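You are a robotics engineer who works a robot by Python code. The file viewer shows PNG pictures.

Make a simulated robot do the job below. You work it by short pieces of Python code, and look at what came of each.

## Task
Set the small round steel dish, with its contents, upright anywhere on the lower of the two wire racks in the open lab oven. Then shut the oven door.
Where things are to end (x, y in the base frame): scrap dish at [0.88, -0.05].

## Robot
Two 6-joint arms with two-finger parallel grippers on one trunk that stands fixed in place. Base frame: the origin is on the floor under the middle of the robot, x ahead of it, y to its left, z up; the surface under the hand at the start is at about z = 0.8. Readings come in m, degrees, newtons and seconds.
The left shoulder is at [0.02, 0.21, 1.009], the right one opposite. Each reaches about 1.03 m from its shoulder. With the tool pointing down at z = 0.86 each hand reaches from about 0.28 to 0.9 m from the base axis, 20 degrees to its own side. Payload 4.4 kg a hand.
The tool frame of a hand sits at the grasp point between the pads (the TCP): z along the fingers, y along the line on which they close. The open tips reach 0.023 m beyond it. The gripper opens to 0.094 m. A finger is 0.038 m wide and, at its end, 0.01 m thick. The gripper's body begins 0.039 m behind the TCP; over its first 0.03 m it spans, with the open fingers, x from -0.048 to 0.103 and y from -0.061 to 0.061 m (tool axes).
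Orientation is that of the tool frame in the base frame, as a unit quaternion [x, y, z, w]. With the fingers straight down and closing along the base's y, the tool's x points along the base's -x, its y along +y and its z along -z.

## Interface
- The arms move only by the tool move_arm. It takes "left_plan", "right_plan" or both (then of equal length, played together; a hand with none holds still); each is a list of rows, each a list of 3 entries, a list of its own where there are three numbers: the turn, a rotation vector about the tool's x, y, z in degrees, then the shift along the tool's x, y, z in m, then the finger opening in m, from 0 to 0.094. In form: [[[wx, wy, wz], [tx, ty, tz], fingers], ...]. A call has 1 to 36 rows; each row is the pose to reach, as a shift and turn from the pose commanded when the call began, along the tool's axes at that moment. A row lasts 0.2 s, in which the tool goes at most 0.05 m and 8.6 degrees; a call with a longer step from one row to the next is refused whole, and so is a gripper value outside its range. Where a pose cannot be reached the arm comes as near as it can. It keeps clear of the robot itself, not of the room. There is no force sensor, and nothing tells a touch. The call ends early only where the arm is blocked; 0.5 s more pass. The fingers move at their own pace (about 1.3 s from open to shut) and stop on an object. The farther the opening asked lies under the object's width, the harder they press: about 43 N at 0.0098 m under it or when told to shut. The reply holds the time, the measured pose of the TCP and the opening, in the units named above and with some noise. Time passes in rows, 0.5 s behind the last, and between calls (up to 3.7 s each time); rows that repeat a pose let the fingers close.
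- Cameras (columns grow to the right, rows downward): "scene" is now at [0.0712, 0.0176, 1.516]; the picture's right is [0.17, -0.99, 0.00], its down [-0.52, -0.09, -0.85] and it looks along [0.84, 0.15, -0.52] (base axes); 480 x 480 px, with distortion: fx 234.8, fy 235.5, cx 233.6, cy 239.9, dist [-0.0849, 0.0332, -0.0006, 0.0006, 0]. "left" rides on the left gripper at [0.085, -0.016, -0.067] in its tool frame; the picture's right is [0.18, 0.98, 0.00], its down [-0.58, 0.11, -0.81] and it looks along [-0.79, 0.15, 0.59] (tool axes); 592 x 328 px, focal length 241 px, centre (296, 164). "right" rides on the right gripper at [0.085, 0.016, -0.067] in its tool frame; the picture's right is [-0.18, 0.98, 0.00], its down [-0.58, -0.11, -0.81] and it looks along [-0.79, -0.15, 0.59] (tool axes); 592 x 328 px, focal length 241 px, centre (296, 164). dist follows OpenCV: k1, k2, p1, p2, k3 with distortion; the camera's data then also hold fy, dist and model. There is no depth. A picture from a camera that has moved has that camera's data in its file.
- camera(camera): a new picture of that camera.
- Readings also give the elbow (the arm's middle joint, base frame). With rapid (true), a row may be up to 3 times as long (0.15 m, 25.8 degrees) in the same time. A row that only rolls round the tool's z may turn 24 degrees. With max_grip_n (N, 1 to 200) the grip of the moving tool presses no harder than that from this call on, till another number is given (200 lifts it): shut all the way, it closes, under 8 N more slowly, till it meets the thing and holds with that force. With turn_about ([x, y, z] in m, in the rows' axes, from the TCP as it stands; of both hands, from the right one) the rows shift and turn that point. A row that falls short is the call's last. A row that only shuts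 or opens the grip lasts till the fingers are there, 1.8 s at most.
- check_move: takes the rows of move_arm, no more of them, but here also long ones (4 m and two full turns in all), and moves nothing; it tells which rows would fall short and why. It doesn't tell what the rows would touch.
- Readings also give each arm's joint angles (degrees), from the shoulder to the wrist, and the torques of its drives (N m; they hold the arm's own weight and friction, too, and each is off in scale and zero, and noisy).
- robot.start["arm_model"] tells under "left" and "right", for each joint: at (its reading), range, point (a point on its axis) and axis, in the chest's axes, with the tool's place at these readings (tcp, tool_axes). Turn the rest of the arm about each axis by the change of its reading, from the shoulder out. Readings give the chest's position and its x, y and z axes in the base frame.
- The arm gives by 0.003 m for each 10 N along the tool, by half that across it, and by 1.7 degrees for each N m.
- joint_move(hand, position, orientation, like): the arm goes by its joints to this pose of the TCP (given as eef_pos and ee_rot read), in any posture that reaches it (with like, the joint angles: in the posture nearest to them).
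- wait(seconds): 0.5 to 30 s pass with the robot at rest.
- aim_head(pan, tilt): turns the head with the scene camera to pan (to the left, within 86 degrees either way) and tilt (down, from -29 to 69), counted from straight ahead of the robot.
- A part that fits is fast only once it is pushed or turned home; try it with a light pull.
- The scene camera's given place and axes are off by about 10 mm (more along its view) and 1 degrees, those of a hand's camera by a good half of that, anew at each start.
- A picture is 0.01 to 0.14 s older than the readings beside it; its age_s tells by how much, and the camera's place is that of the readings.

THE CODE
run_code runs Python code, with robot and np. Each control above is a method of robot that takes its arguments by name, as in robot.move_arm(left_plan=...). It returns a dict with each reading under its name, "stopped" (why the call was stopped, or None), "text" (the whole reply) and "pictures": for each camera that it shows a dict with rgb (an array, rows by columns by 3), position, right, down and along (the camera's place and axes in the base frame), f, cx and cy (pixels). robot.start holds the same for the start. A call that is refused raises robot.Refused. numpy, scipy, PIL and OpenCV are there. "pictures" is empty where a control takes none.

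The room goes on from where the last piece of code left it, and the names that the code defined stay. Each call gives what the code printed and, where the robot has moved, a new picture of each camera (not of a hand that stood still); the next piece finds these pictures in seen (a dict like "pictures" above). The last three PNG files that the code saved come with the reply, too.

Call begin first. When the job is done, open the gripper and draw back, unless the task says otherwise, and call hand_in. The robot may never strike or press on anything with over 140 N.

Request:
begin()

```text
The code runs in /workdir/runs/start0.
time: 0.0
left_eef_pos: [0.4874, 0.2093, 1.3136]
left_ee_rot: [0.0, 1.0, 0.0, 0.0]
left_width: 0.0939
left_joint angles: [-27.3, 9.2, 0.0, 90.8, -17.7, 89.5, 28.9]
left_joint torques: [-7.77, -17.8, -0.62, -7.14, -0.94, 0.05, -0.03]
left_elbow: [0.1244, 0.3158, 1.4523]
right_eef_pos: [0.5066, -0.1576, 1.3039]
right_ee_rot: [0.0, 1.0, 0.0, 0.0]
right_width: 0.094
right_joint angles: [-30.7, 13.7, 0.0, 88.7, -17.1, 88.2, 32.9]
right_joint torques: [-4.69, -11.16, 0.52, -14.26, -1.21, 0.19, -0.03]
right_elbow: [0.1494, -0.2863, 1.4526]
chest position: [-0.0004, 0.0002, 1.0087]
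chest axes: [[1.0, 0.0, 0.0], [0.0, 1.0, 0.0], [0.0, 0.0, 1.0]]
head pan, tilt: [9.9, 31.6]
at 0 s; pictures: scene, right, left
```

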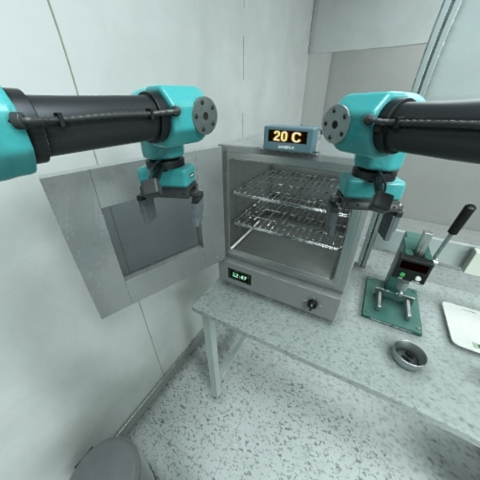

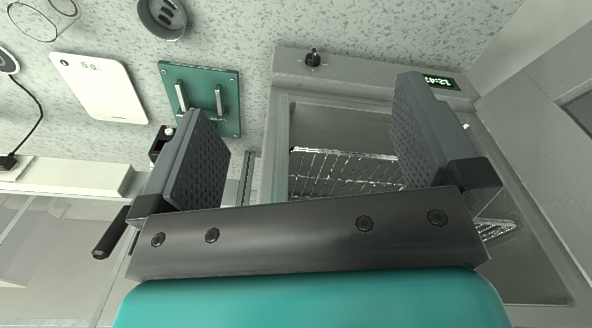

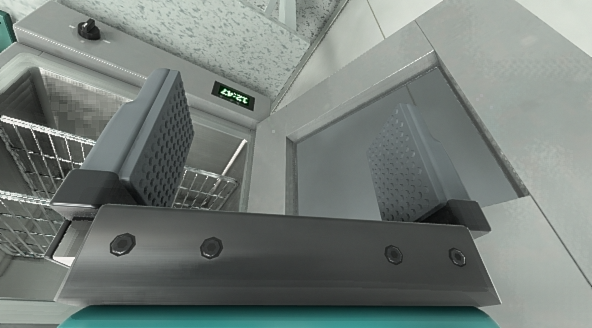

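```python
import json, cv2
from PIL import Image
print(robot.start.keys())
for k,v in robot.start.items():
    if k not in('pictures',): print(k, v)
for k,p in robot.start['pictures'].items():
    print(k,{a:b for a,b in p.items() if a!='rgb'})
def save(p,name,scale=2,box=None):
    im=Image.fromarray(p['rgb'])
    if box: im=im.crop(box)
    im=im.resize((int(im.width*scale),int(im.height*scale)),Image.LANCZOS); im.save(name)
save(robot.start['pictures']['scene'],'s.png',2.5)
```

```text
dict_keys(['stopped', 'text', 'time', 'left_eef_pos', 'left_ee_rot', 'left_width', 'left_joint angles', 'left_joint torques', 'left_elbow', 'right_eef_pos', 'right_ee_rot', 'right_width', 'right_joint angles', 'right_joint torques', 'right_elbow', 'chest position', 'chest axes', 'head pan, tilt', 'pictures', 'arm_model'])
stopped None
text time: 0.0
left_eef_pos: [0.4874, 0.2093, 1.3136]
left_ee_rot: [0.0, 1.0, 0.0, 0.0]
left_width: 0.0939
left_joint angles: [-27.3, 9.2, 0.0, 90.8, -17.7, 89.5, 28.9]
left_joint torques: [-7.77, -17.8, -0.62, -7.14, -0.94, 0.05, -0.03]
left_elbow: [0.1244, 0.3158, 1.4523]
right_eef_pos: [0.5066, -0.1576, 1.3039]
right_ee_rot: [0.0, 1.0, 0.0, 0.0]
right_width: 0.094
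right_joint angles: [-30.7, 13.7, 0.0, 88.7, -17.1, 88.2, 32.9]
right_joint torques: [-4.69, -11.16, 0.52, -14.26, -1.21, 0.19, -0.03]
right_elbow: [0.1494, -0.2863, 1.4526]
chest position: [-0.0004, 0.0002, 1.0087]
chest axes: [[1.0, 0.0, 0.0], [0.0, 1.0, 0.0], [0.0, 0.0, 1.0]]
head pan, tilt: [9.9, 31.6]
time 0.0
left_eef_pos [0.4874, 0.2093, 1.3136]
left_ee_rot [0.0, 1.0, 0.0, 0.0]
left_width 0.0939
left_joint angles [-27.3, 9.2, 0.0, 90.8, -17.7, 89.5, 28.9]
left_joint torques [-7.77, -17.8, -0.62, -7.14, -0.94, 0.05, -0.03]
left_elbow [0.1244, 0.3158, 1.4523]
right_eef_pos [0.5066, -0.1576, 1.3039]
right_ee_rot [0.0, 1.0, 0.0, 0.0]
right_width 0.094
right_joint angles [-30.7, 13.7, 0.0, 88.7, -17.1, 88.2, 32.9]
right_joint torques [-4.69, -11.16, 0.52, -14.26, -1.21, 0.19, -0.03]
right_elbow [0.1494, -0.2863, 1.4526]
chest position [-0.0004, 0.0002, 1.0087]
chest axes [[1.0, 0.0, 0.0], [0.0, 1.0, 0.0], [0.0, 0.0, 1.0]]
head pan, tilt [9.9, 31.6]
arm_model {'left': {'at': [-27.27, 9.2, 0.0, 90.79, -17.73, 89.49, 28.89], 'range': [[-129.0, 129.0], [-84.0, 118.0], [0.0, 0.0], [2.0, 147.0], [-164.0, 164.0], [-115.0, 115.0], [-172.0, 172.0]], 'point': [[0.02, 0.1484, -0.1677], [0.02, 0.2096, 0.0], [0.0399, 0.2475, 0.1336], [0.1224, 0.3161, 0.4455], [0.2325, 0.2696, 0.4836], [0.4872, 0.2096, 0.4815], [0.4872, 0.2096, 0.4115]], 'axis': [[0.0, 0.3429, 0.9394], [0.4581, 0.835, -0.3048], [0.0, 0.0, 0.0], [0.4581, 0.835, -0.3048], [-0.8754, 0.4833, 0.0083], [0.4833, 0.8754, -0.0003], [-0.0004, 0.0005, 1.0]], 'slides': [False, False, False, False, False, False, False], 'tcp': [0.4872, 0.2096, 0.3045], 'tool_axes': [[-1.0, 0.0002, -0.0004], [0.0002, 1.0, -0.0005], [0.0004, -0.0005, -1.0]]}, 'right': {'at': [-30.72, 13.7, 0.0, 88.72, -17.13, 88.2, 32.86], 'range': [[-129.0, 129.0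], [-84.0, 118.0], [0.0, 0.0], [2.0, 147.0], [-164.0, 164.0], [-115.0, 115.0], [-172.0, 172.0]], 'point': [[0.02, -0.1484, -0.1677], [0.02, -0.2096, 0.0], [0.0485, -0.2404, 0.1338], [0.1494, -0.2898, 0.444], [0.2565, -0.235, 0.4795], [0.5063, -0.1577, 0.4717], [0.5063, -0.1577, 0.4017]], 'axis': [[0.0, 0.3429, -0.9394], [-0.5109, 0.8075, 0.2948], [0.0, 0.0, 0.0], [-0.5109, 0.8075, 0.2948], [0.8395, 0.5424, -0.0309], [-0.5427, 0.8399, 0.0003], [0.0002, 0.0005, -1.0]], 'slides': [False, False, False, False, False, False, False], 'tcp': [0.5063, -0.1576, 0.2947], 'tool_axes': [[-1.0, -0.0002, -0.0002], [-0.0002, 1.0, 0.0005], [0.0002, 0.0005, -1.0]]}}
scene {'position': array([0.0712, 0.0176, 1.516 ]), 'right': array([ 0.1713, -0.9852,  0.    ]), 'down': array([-0.5157, -0.0897, -0.8521]), 'along': array([ 0.8395,  0.146 , -0.5234]), 'f': 234.8, 'cx': 233.6, 'cy': 239.9, 'fy': 235.5, 'dist': array([-0.0849,  0.0332, -0.0006,  0.0006,  0.    ]), 'model': 'radial', 'age_s': 0.046}
right {'position': array([ 0.4218, -0.1424,  1.3697]), 'right': array([1.831e-01, 9.831e-01, 6.000e-04]), 'down': array([ 0.5812, -0.1087,  0.8065]), 'along': array([ 0.7929, -0.1474, -0.5913]), 'f': 240.6, 'cx': 296.0, 'cy': 164.0, 'age_s': 0.032}
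left {'position': array([0.4014, 0.194 , 1.3805]), 'right': array([-1.843e-01,  9.828e-01,  5.000e-04]), 'down': array([0.5802, 0.1084, 0.8073]), 'along': array([ 0.7934,  0.1491, -0.5902]), 'f': 240.6, 'cx': 296.0, 'cy': 164.0, 'age_s': 0.024}
at 0 s; pictures: s.png
```

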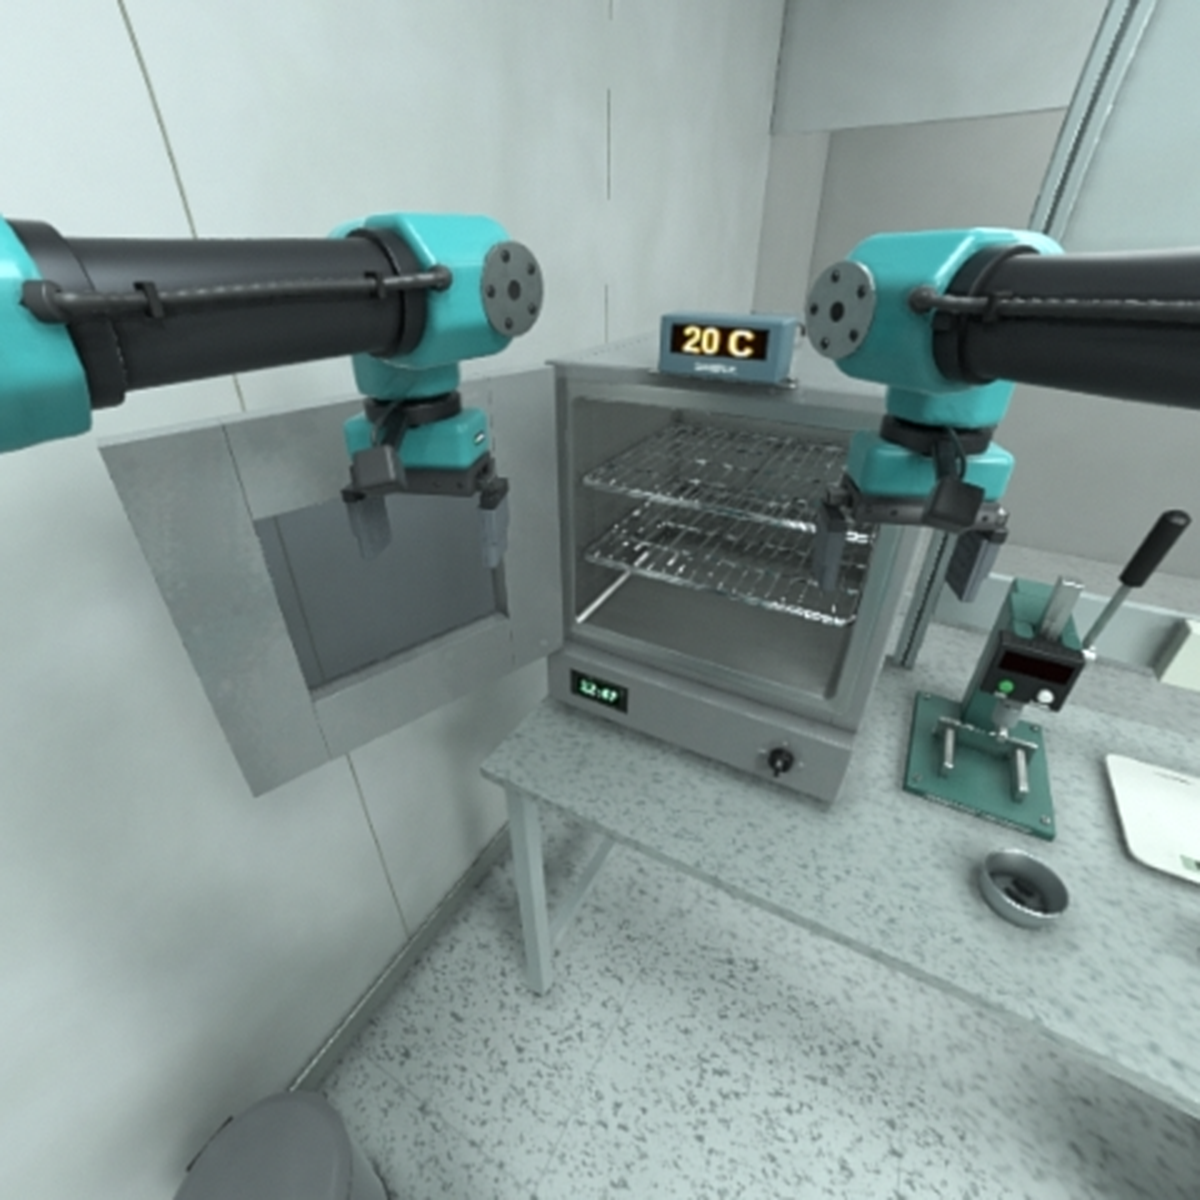

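```python
from scipy.spatial.transform import Rotation as R, Slerp
np.set_printoptions(precision=4,suppress=True)
def Kd(p):
    K=np.array([[p['f'],0,p['cx']],[0,p.get('fy',p['f']),p['cy']],[0,0,1.]]); d=np.array(p.get('dist',np.zeros(5)),float)
    return K,d
def axes(p): return np.array([p['right'],p['down'],p['along']],float)
def ray(p,u,v):
    K,d=Kd(p)
    xy=cv2.undistortPointsIter(np.array([[[u,v]]],float),K,d,None,None,(3,100,1e-9))[0,0]
    r=axes(p).T@np.array([xy[0],xy[1],1]); return np.array(p['position'],float), r/np.linalg.norm(r)
def onz(p,u,v,z):
    o,r=ray(p,u,v); return o+r*(z-o[2])/r[2]
def onplane(p,u,v,pt,n):
    o,r=ray(p,u,v); n=np.array(n,float); return o+r*((np.array(pt)-o)@n)/(r@n)
def proj(p,P):
    P=np.atleast_2d(np.array(P,float)); K,d=Kd(p)
    c=(P-np.array(p['position']))@axes(p).T
    return cv2.projectPoints(c,np.zeros(3),np.zeros(3),K,d)[0].reshape(-1,2)
def tri(*obs):
    A=np.zeros((3,3));b=np.zeros(3);rs=[]
    for p,u,v in obs:
        o,r=ray(p,u,v);M=np.eye(3)-np.outer(r,r);A+=M;b+=M@o;rs.append((o,M))
    X=np.linalg.solve(A,b); return X,[round(float(np.linalg.norm(M@(X-o))),4) for o,M in rs]
S0=robot.start['pictures']
print(onz(S0['scene'],409,355,0.83))
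print(tri((S0['scene'],409,353),(S0['right'],162,14)))
print('knob',tri((S0['scene'],312,305),(S0['right'],313,59),(S0['left'],89,30)))
print('clock',tri((S0['scene'],239.5,276.5),(S0['right'],438,81),(S0['left'],233,95)))
r=robot.aim_head(pan=-25,tilt=38); print(r['text'], r['pictures'].keys())
S1=robot.camera(camera='scene')['pictures']['scene']; save(S1,'s.png',2.5)
save(S0['right'],'r.png',2.5);save(S0['left'],'l.png',2.5)
```

```text
[ 0.5767 -0.4626  0.83  ]
(array([ 0.5825, -0.4575,  0.8317]), [0.0061, 0.0061])
knob (array([ 0.6975, -0.1595,  0.8894]), [0.0057, 0.005, 0.0031])
clock (array([0.8016, 0.1152, 0.8931]), [0.0058, 0.0035, 0.0038])
time: 1.4
left_eef_pos: [0.4874, 0.2093, 1.3136]
left_ee_rot: [0.0, 1.0, 0.0, 0.0]
left_width: 0.0939
left_joint angles: [-27.3, 9.2, 0.0, 90.8, -17.7, 89.5, 28.9]
left_joint torques: [-7.65, -17.95, -1.04, -7.72, -0.96, 0.01, 0.0]
left_elbow: [0.1244, 0.3158, 1.4523]
right_eef_pos: [0.5066, -0.1576, 1.3039]
right_ee_rot: [0.0, 1.0, 0.0, 0.0]
right_width: 0.094
right_joint angles: [-30.7, 13.7, 0.0, 88.7, -17.1, 88.2, 32.9]
right_joint torques: [-4.63, -11.26, 0.44, -14.26, -1.19, 0.19, -0.04]
right_elbow: [0.1494, -0.2863, 1.4526]
chest position: [-0.0004, 0.0002, 1.0087]
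chest axes: [[1.0, 0.0, 0.0], [0.0, 1.0, 0.0], [0.0, 0.0, 1.0]]
head pan, tilt: [-24.9, 38.0] dict_keys([])
at 1 s; pictures: scene, s.png, r.png, l.png
```

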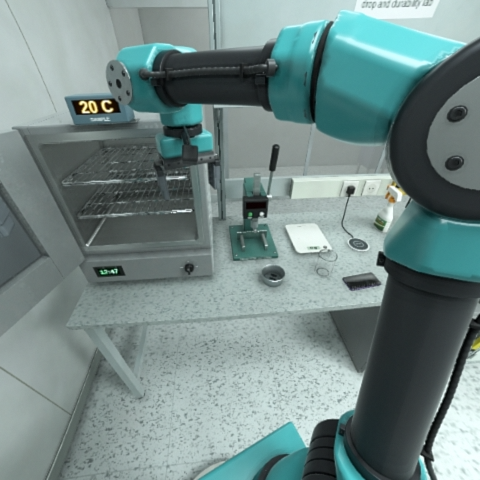

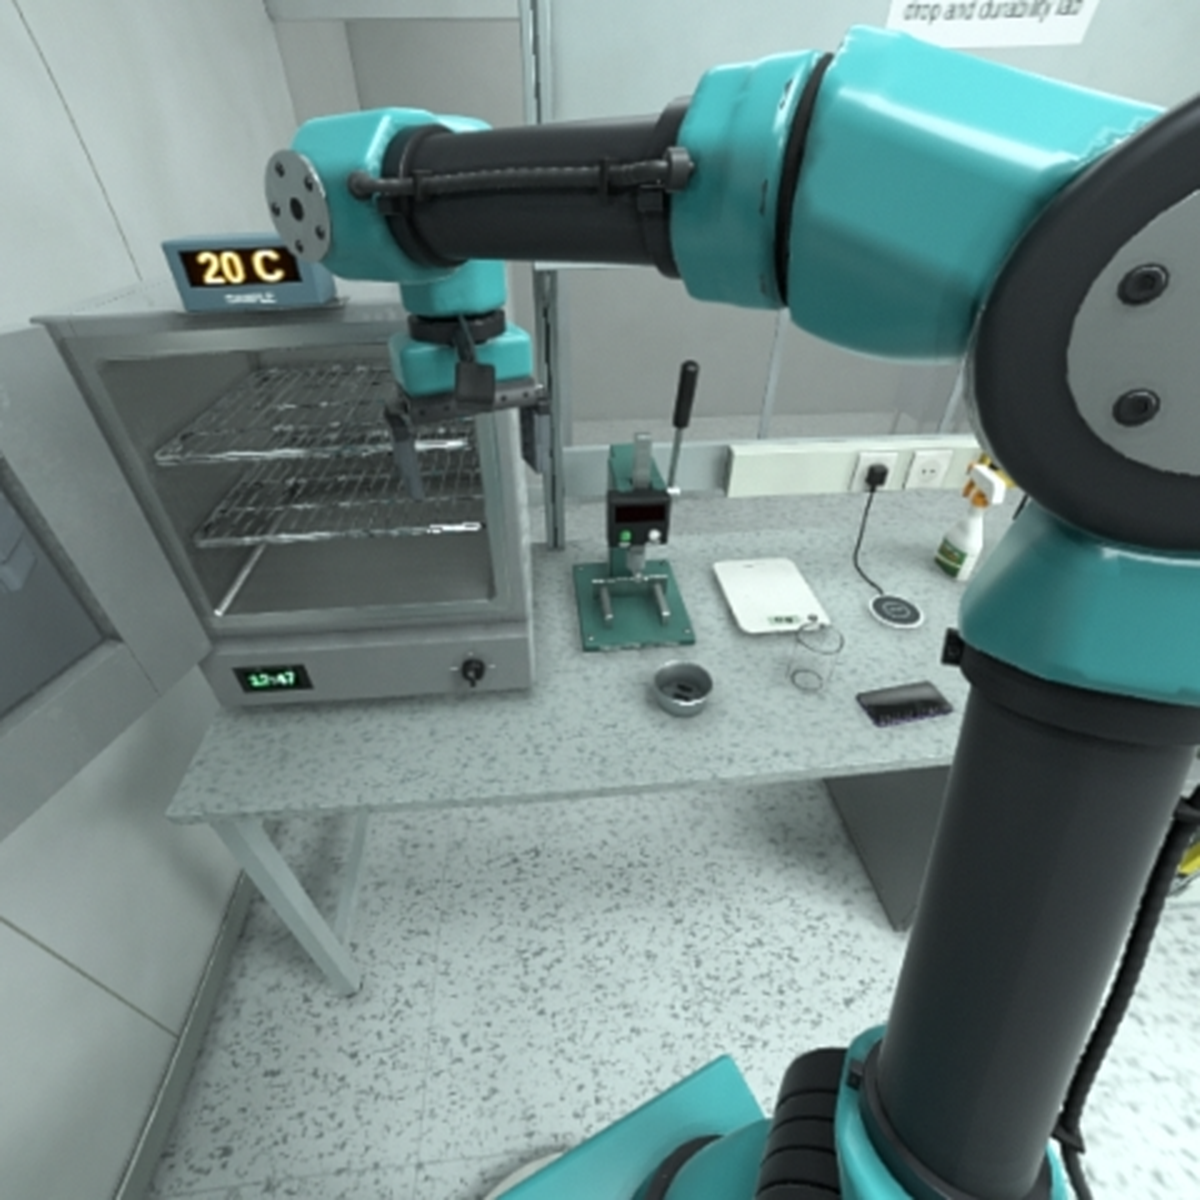

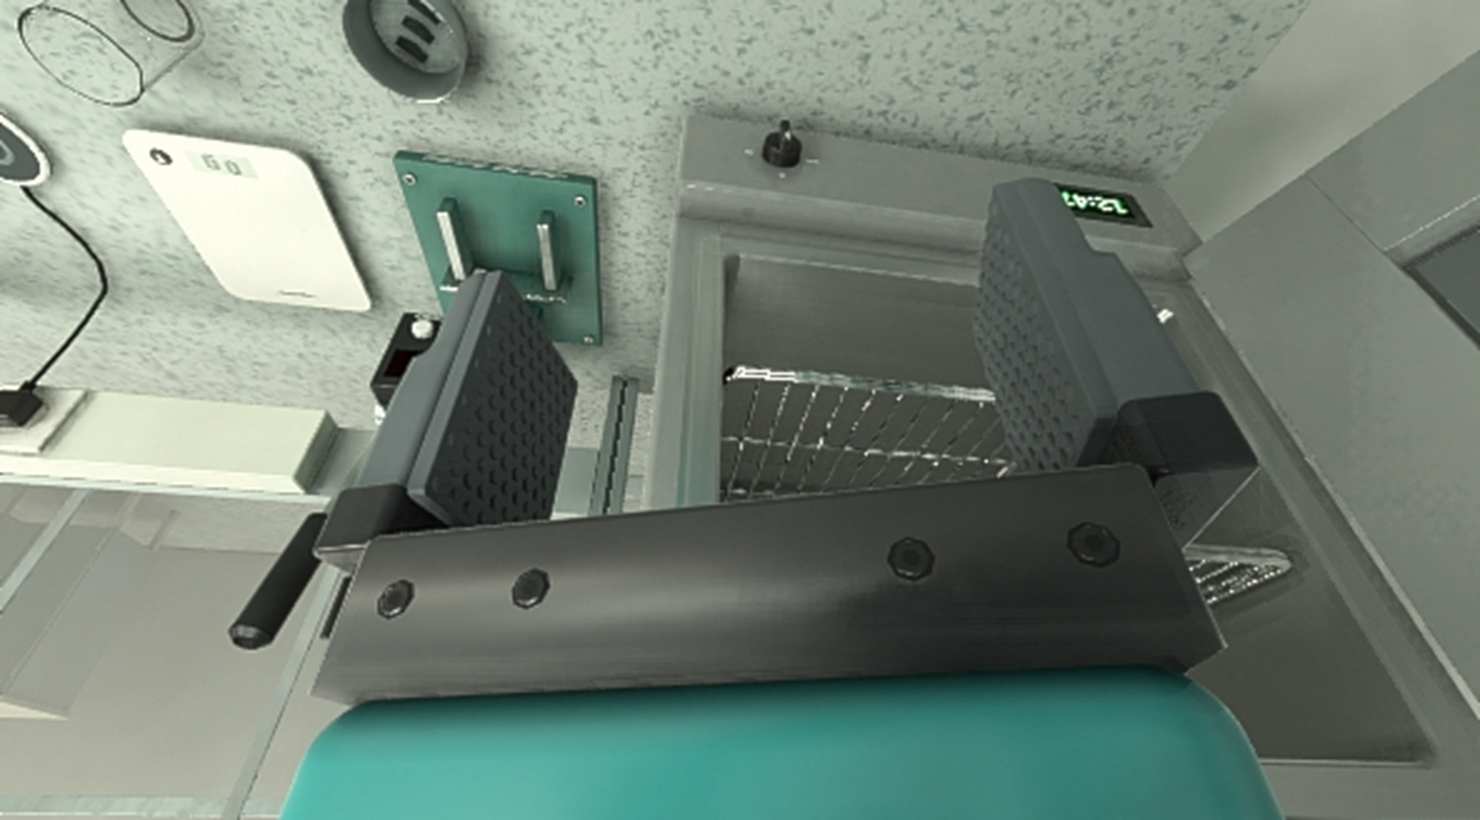

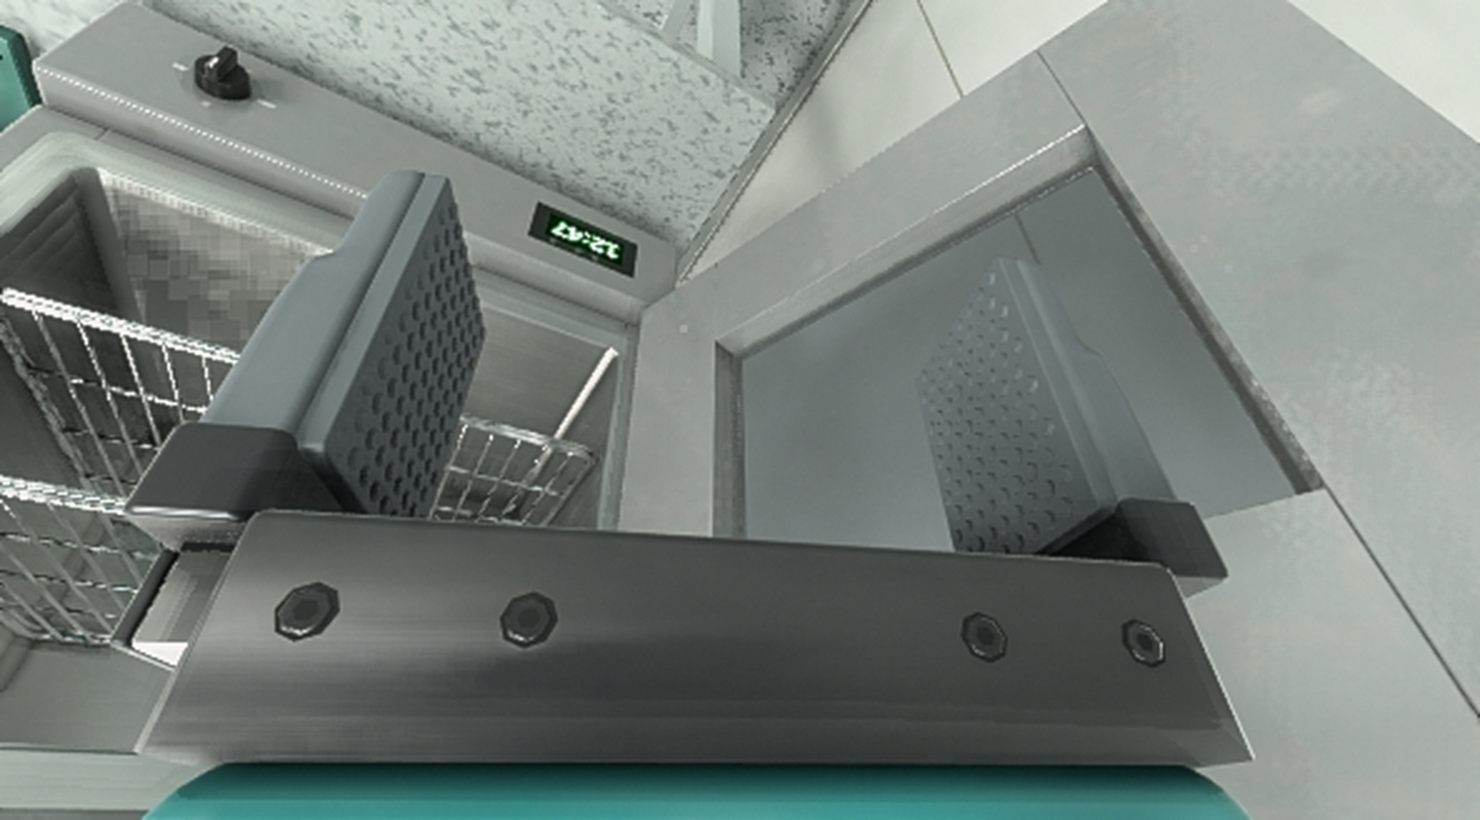

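```python
A=S0['scene'];Rr=S0['right'];L=S0['left']
def T(*obs,s=2.5): return tri(*[(p,(u+.5)/s-.5,(v+.5)/s-.5) for p,u,v in obs])
print('base BL',T((A,553,696),(S1,222,707),(Rr,1160,185),(L,680,248)))
print('base BR',T((A,830,803),(S1,530,690),(Rr,692,115)))
print('base TR',T((A,853,735),(S1,529,628),(Rr,680,185),(L,35,68)))
print('low FL',T((A,586,555),(S1,194,541),(L,597,455)))
print('low FR',T((A,855,620),(S1,482,528),(Rr,728,376)))
print('up FL',T((A,584,480),(S1,157,458),(Rr,1290,565)))
print('door bot hinge',T((A,562,648),(S1,213,645),(L,640,310),(Rr,1185,258)))
print('win in bot',T((A,509,612),(S1,120,638),(L,716,342),(Rr,1385,250)))
print('win out bot',T((A,312,700),(L,1087,125)))
print('win out top',T((A,253,520),(L,1323,490)))
print('floor FR',T((A,832,700),(S1,495,600),(Rr,735,255),(L,95,170)))
print('table FL',T((A,482,768),(S1,168,812),(L,775,108)))
print('dish',T((A,1024,882),(S1,683,681),(Rr,403,35)))
for z in (.9,.92,.94): print('door outer bottom',onz(A,255/2.5,797/2.5,z))
```

```text
base BL (array([0.8478, 0.2125, 0.826 ]), [0.0025, 0.0104, 0.0031, 0.005])
base BR (array([ 0.7037, -0.2437,  0.8011]), [0.0046, 0.0039, 0.002])
base TR (array([ 0.6774, -0.2376,  0.9583]), [0.0073, 0.0048, 0.0006, 0.003])
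low FL (array([0.8494, 0.1538, 1.1102]), [0.0029, 0.0024, 0.0006])
low FR (array([ 0.7188, -0.2053,  1.115 ]), [0.0071, 0.0099, 0.0032])
up FL (array([0.892 , 0.1635, 1.2101]), [0.0035, 0.0019, 0.003])
door bot hinge (array([0.8299, 0.1812, 0.952 ]), [0.0064, 0.0065, 0.0071, 0.0054])
win in bot (array([0.765 , 0.2484, 1.0445]), [0.0071, 0.0099, 0.007, 0.009])
win out bot (array([0.544 , 0.4327, 1.0413]), [0.0066, 0.0066])
win out top (array([0.5709, 0.467 , 1.2648]), [0.0026, 0.0026])
floor FR (array([ 0.7213, -0.207 ,  0.9899]), [0.0048, 0.0056, 0.0052, 0.004])
table FL (array([0.6712, 0.2827, 0.8236]), [0.0034, 0.004, 0.0063])
dish (array([ 0.5788, -0.4533,  0.8412]), [0.0059, 0.001, 0.0056])
door outer bottom [0.4935 0.5338 0.9   ]
door outer bottom [0.4798 0.517  0.92  ]
door outer bottom [0.4661 0.5003 0.94  ]
at 1 s; pictures: none, as the robot has not moved
```

```python
ST=dict(robot.start)
def upd(r):
    global ST
    for k,v in r.items():
        if k not in('pictures',): ST[k]=v
    return r
def pose(h): return np.array(ST[h+'_eef_pos'],float), R.from_quat(ST[h+'_ee_rot'])
CMD={h:pose(h) for h in('left','right')}
WID={'left':0.094,'right':0.094}
def ori(yaw,pitch,camup=False,roll=0):
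    # tool z heads to yaw, pitched down by pitch; camera below/behind unless camup
    y,p=np.radians([yaw,pitch])
    z=np.array([np.cos(y)*np.cos(p),np.sin(y)*np.cos(p),-np.sin(p)])
    yy=np.array([-np.sin(y),np.cos(y),0])
    if camup: yy=-yy
    x=np.cross(yy,z)
    return R.from_matrix(np.array([x,yy,z]).T)*R.from_euler('z',roll,degrees=True)
def interp(p0,r0,wps,ds=0.03,da=6,ease=True):
    out=[]
    for p1,r1 in wps:
        p1=np.array(p1,float)
        rv=(r0.inv()*r1).as_rotvec()
        n=max(np.linalg.norm(p1-p0)/ds,np.degrees(np.linalg.norm(rv))/da,1)
        if ease and n>1.01:
            n=int(np.ceil(n))+2
            w=np.ones(n); w[0]=w[-1]=0.33
            if n>4: w[1]=w[-2]=0.67
            s=np.cumsum(w)/w.sum()
        else:
            n=int(np.ceil(n)); s=np.arange(1,n+1)/n
        for t in s: out.append((p0+(p1-p0)*t, r0*R.from_rotvec(rv*t)))
        p0,r0=p1,r1
    return out
def rows(h,ps,w):
    p0,r0=CMD[h]
    return [[list(map(float,np.degrees((r0.inv()*r).as_rotvec()))),list(map(float,r0.inv().apply(p-p0))),float(w)] for p,r in ps]
def brief(h):
    p,r=pose(h); pc,rc=CMD[h]
    print(h,'t',ST['time'],'p',p,'err',(p-pc).round(4),'rerr',np.degrees((r*rc.inv()).as_rotvec()).round(1),'w',ST[h+'_width'],'q',ST[h+'_joint angles'],'elb',ST[h+'_elbow'],'tq',ST[h+'_joint torques'],'stop',ST['stopped'])
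def play(h,ps,w=None,quiet=False,**kw):
    if w is None: w=WID[h]
    WID[h]=w
    for i in range(0,len(ps),36):
        ch=ps[i:i+36]
        r=upd(robot.move_arm(**{h+'_plan':rows(h,ch,w)},**kw))
        CMD[h]=ch[-1]
        p,q=pose(h)
        if r['stopped'] or np.linalg.norm(p-ch[-1][0])>0.01:
            print('!! STOP/short',r['stopped'],r['text']); brief(h); CMD[h]=(p,q); raise RuntimeError('stopped')
    if not quiet: brief(h)
    return r
def go(h,p,r=None,w=None,ds=0.03,da=6,**kw):
    if r is None: r=CMD[h][1]
    return play(h,interp(*CMD[h],[(p,r)],ds,da),w,**kw)
def chk(h,wps):
    r=robot.check_move(**{h+'_plan':rows(h,[(np.array(p,float),q) for p,q in wps],WID[h])}); print(r['text']); return r
VIEWS=[]
def snap(c,name=None,scale=2.5):
    r=upd(robot.camera(camera=c)); p=r['pictures'][c]; p['cam']=c
    if c!='scene': p['tool']=pose(c)
    VIEWS.append(p)
    if name: save(p,name,scale)
    print('view',len(VIEWS)-1,c)
    return p
print(ori(0,90).as_quat())
go('right',[0.45,-0.40,1.25],ori(0,90))
snap('right','a.png')
go('right',[0.47,-0.42,1.03],ori(0,90))
snap('right','b.png')
```

```text
[0. 1. 0. 0.]
right t 4.1 p [ 0.4496 -0.4028  1.2488] err [-0.0004 -0.0028 -0.0012] rerr [0.1 0.  0. ] w 0.094 q [-3.9, 1.1, 0.0, 100.2, -20.2, 80.7, 7.6] elb [0.0688, -0.3641, 1.4482] tq [-3.96, -9.9, 0.45, -13.65, -1.27, 0.08, -0.01] stop None
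view 0 right
right t 6.6 p [ 0.47   -0.4205  1.0278] err [ 0.     -0.0005 -0.0022] rerr [0. 0. 0.] w 0.094 q [8.4, 12.1, 0.0, 119.5, -26.8, 48.6, 9.5] elb [0.1562, -0.3822, 1.4215] tq [-4.7, -14.29, 0.36, -12.32, -0.88, 0.28, -0.05] stop None
view 1 right
at 7 s; pictures: scene, right, a.png, b.png
```

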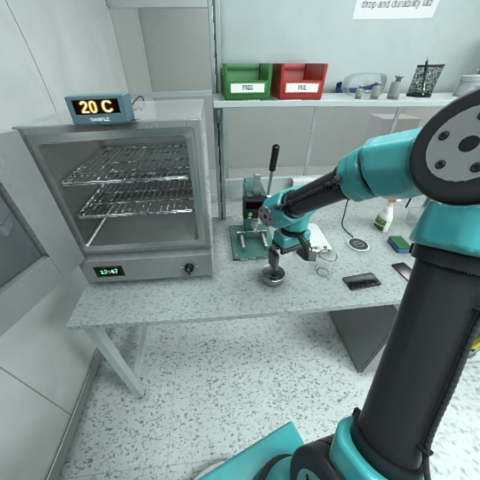

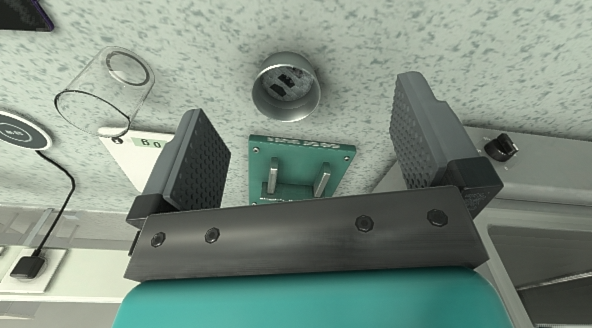

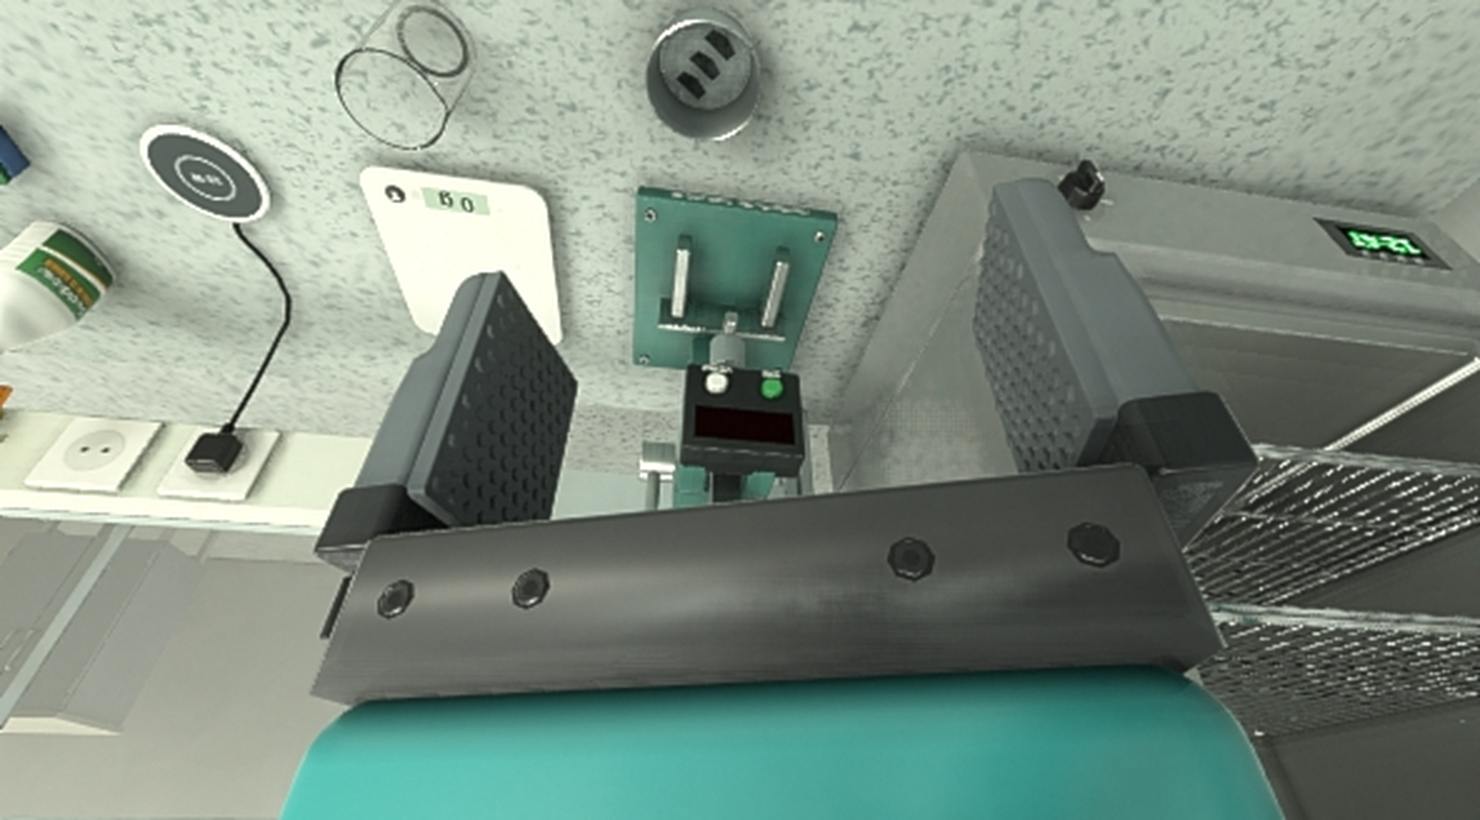

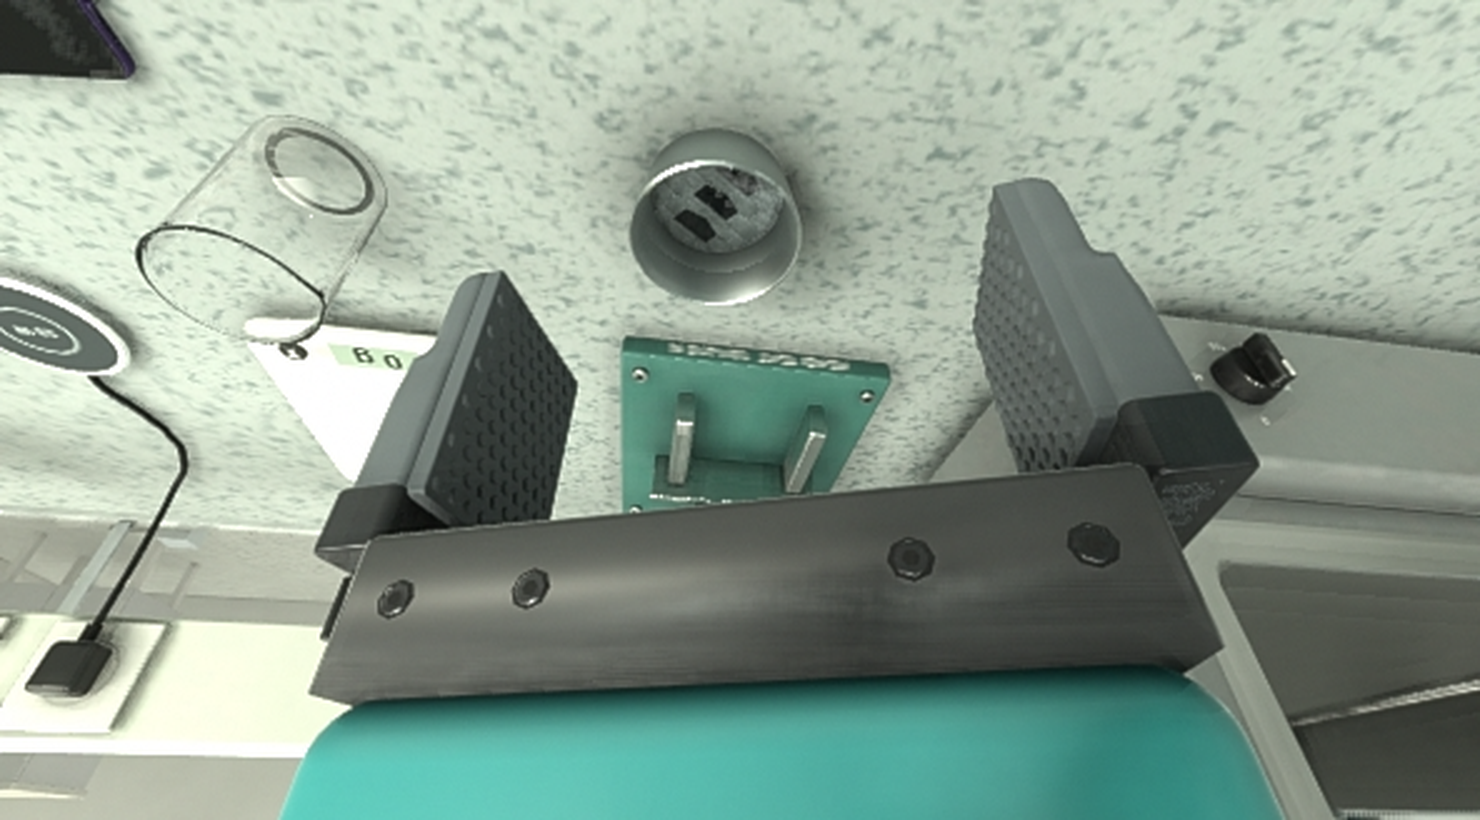

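```python
snap('scene')
go('right',[0.50,-0.45,0.95],ori(-10,90)); snap('right','a.png')
go('right',[0.50,-0.36,1.00],ori(-45,100)); snap('right','b.png')
go('right',[0.47,-0.50,1.03],ori(25,95)); snap('right','c.png')
```

```text
view 2 scene
right t 8.3 p [ 0.4982 -0.4505  0.951 ] err [-0.0018 -0.0005  0.001 ] rerr [ 0.1 -0.   0.1] w 0.094 q [14.4, 21.2, 0.0, 117.4, -30.5, 40.5, 18.8] elb [0.2216, -0.4004, 1.3869] tq [-5.67, -18.25, 0.4, -9.98, -0.86, 0.1, 0.01] stop None
view 3 right
right t 10.4 p [ 0.4997 -0.3601  0.9987] err [-0.0003 -0.0001 -0.0013] rerr [ 0.2 -0.1 -0. ] w 0.094 q [4.2, 19.9, 0.0, 113.8, -16.5, 53.6, 52.6] elb [0.2163, -0.3682, 1.4053] tq [-5.19, -16.53, 0.34, -11.53, -0.64, 0.3, -0.06] stop None
view 4 right
right t 13.6 p [ 0.4691 -0.5005  1.029 ] err [-0.0009 -0.0005 -0.001 ] rerr [-0.1 -0.3 -0. ] w 0.094 q [16.1, 14.6, 0.0, 111.6, -27.8, 55.1, -23.9] elb [0.1708, -0.4036, 1.4081] tq [-4.97, -16.69, 0.48, -12.32, -1.09, 0.29, -0.02] stop None
view 5 right
at 14 s; pictures: scene, right, a.png, b.png, c.png
```

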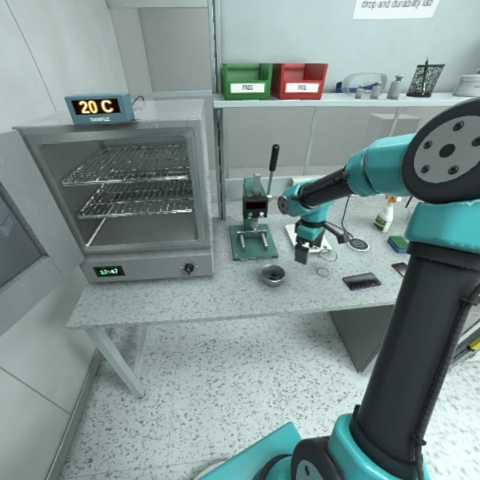

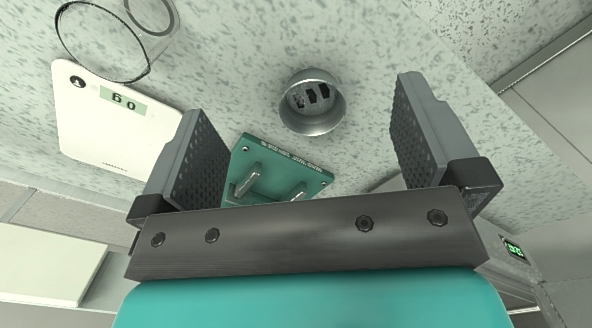

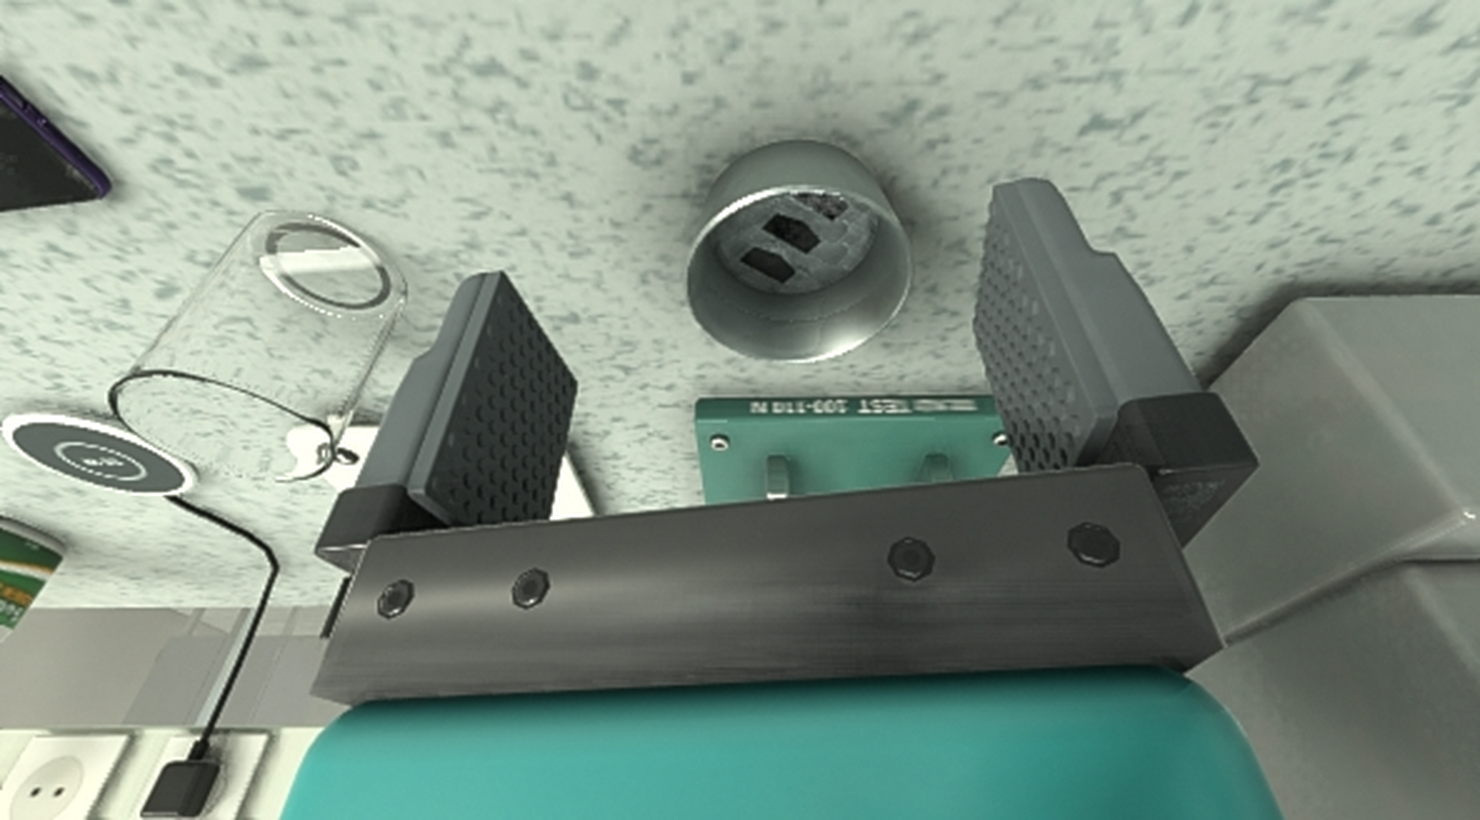

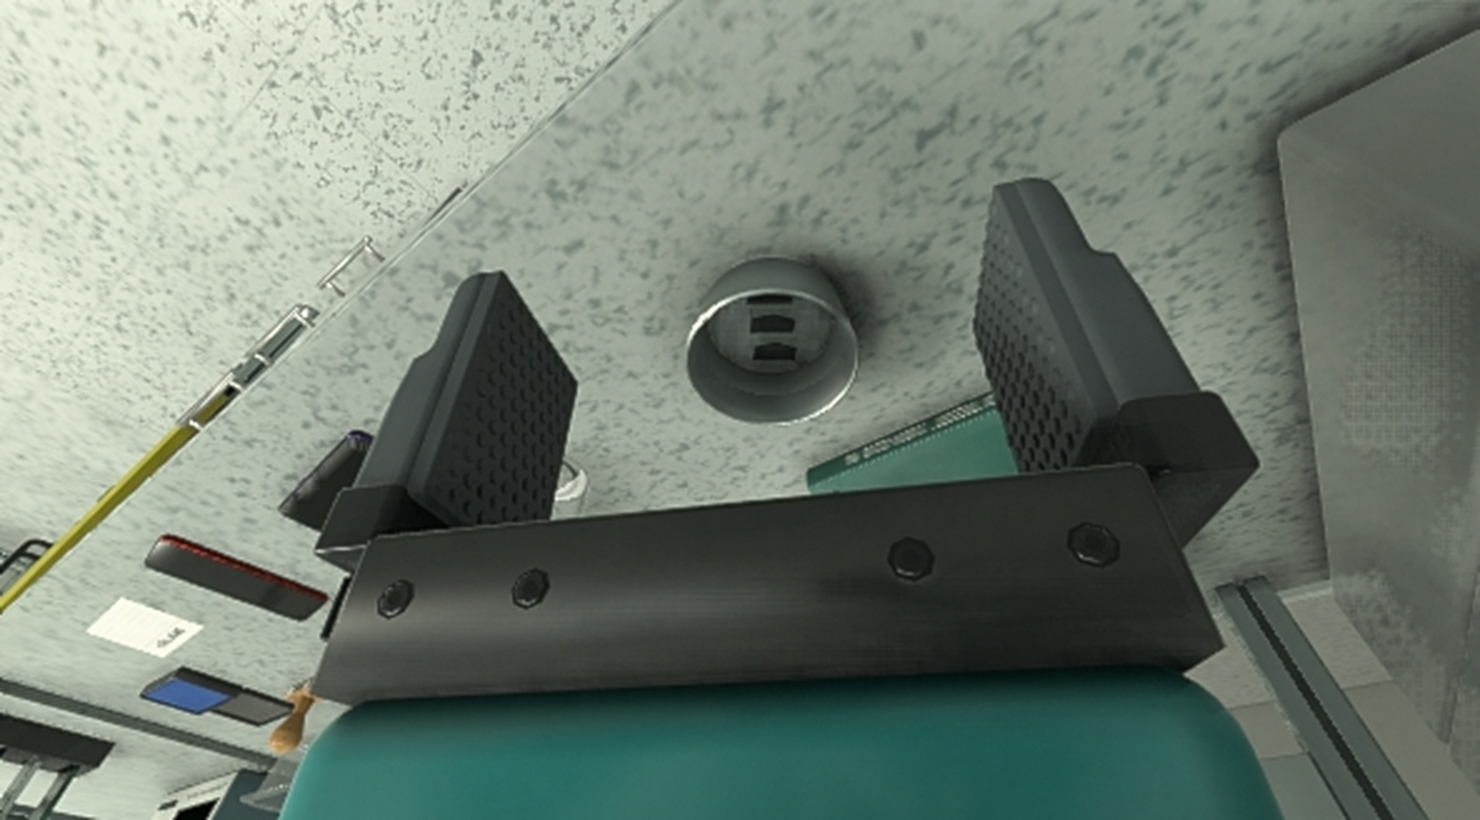

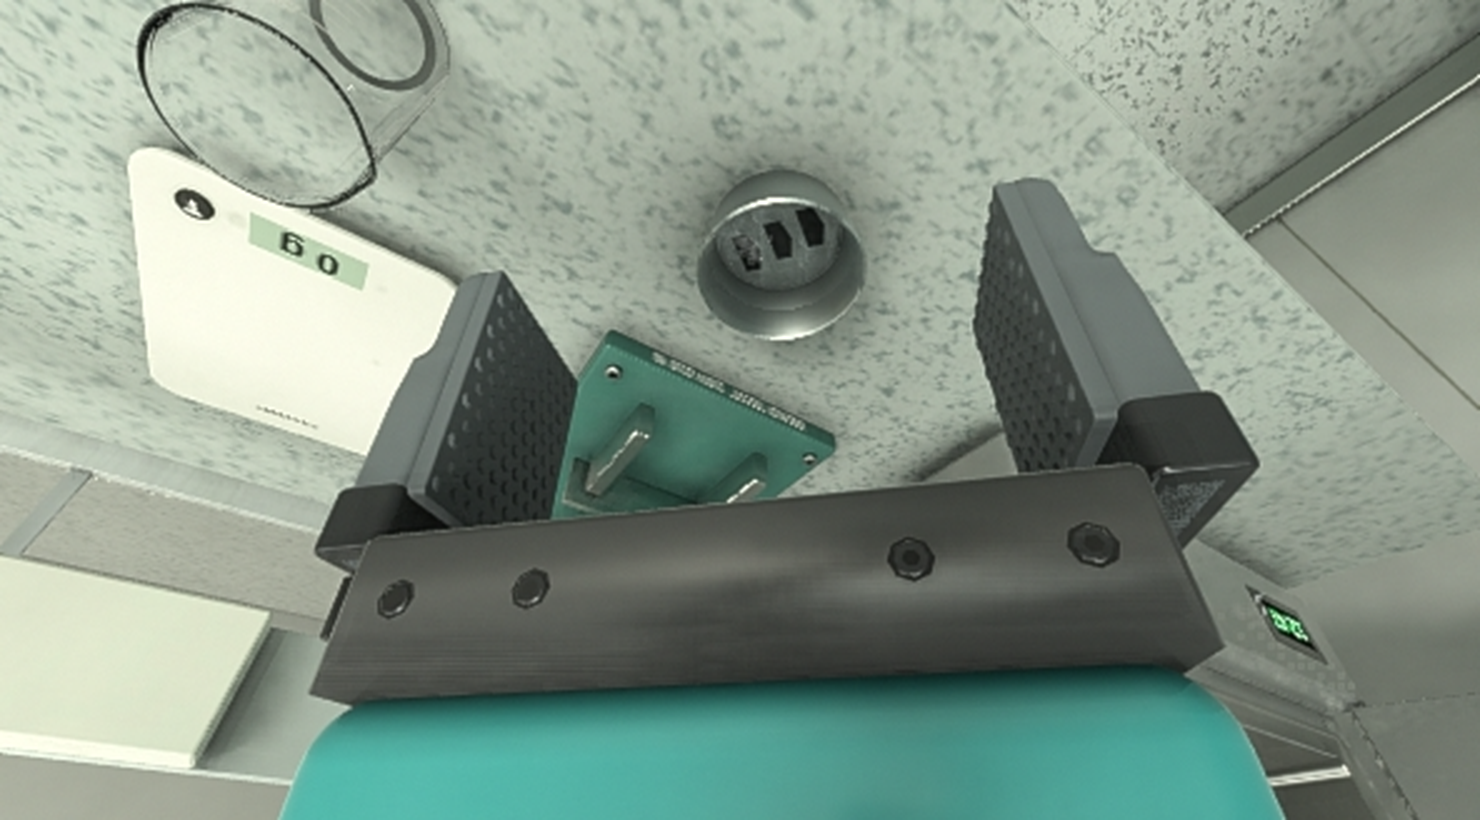

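```python
go('right',[0.47,-0.32,1.15],ori(20,65)); snap('right','a.png')
go('right',[0.60,-0.12,1.15],ori(-5,55)); snap('right','b.png')
go('right',[0.63,0.0,1.20],ori(-20,55)); snap('right','c.png')
```

```text
right t 16.1 p [ 0.4709 -0.3183  1.1508] err [0.0009 0.0017 0.0008] rerr [0.2 0.  0.3] w 0.094 q [-6.4, -1.9, 0.0, 123.5, -20.5, 37.6, -4.0] elb [0.041, -0.3687, 1.4511] tq [-2.92, -8.13, 0.45, -14.17, -0.98, -0.28, -0.06] stop None
view 6 right
right t 18.6 p [ 0.6    -0.1201  1.1484] err [ 0.     -0.0001 -0.0016] rerr [ 0.  -0.1 -0. ] w 0.094 q [-24.9, 18.0, 0.0, 118.9, -66.2, 36.0, 77.1] elb [0.1854, -0.2847, 1.4423] tq [-4.82, -13.97, 0.5, -13.46, -1.17, -0.07, -0.05] stop None
view 7 right
right t 20.3 p [0.6291 0.0003 1.2001] err [-0.0009  0.0003  0.0001] rerr [-0.1 -0.2  0.2] w 0.094 q [-37.4, 29.6, 0.0, 99.3, -57.1, 56.2, 87.0] elb [0.2324, -0.1904, 1.4262] tq [-5.43, -17.41, 0.43, -14.35, -1.45, 0.14, 0.0] stop None
view 8 right
at 20 s; pictures: scene, right, a.png, b.png, c.png
```

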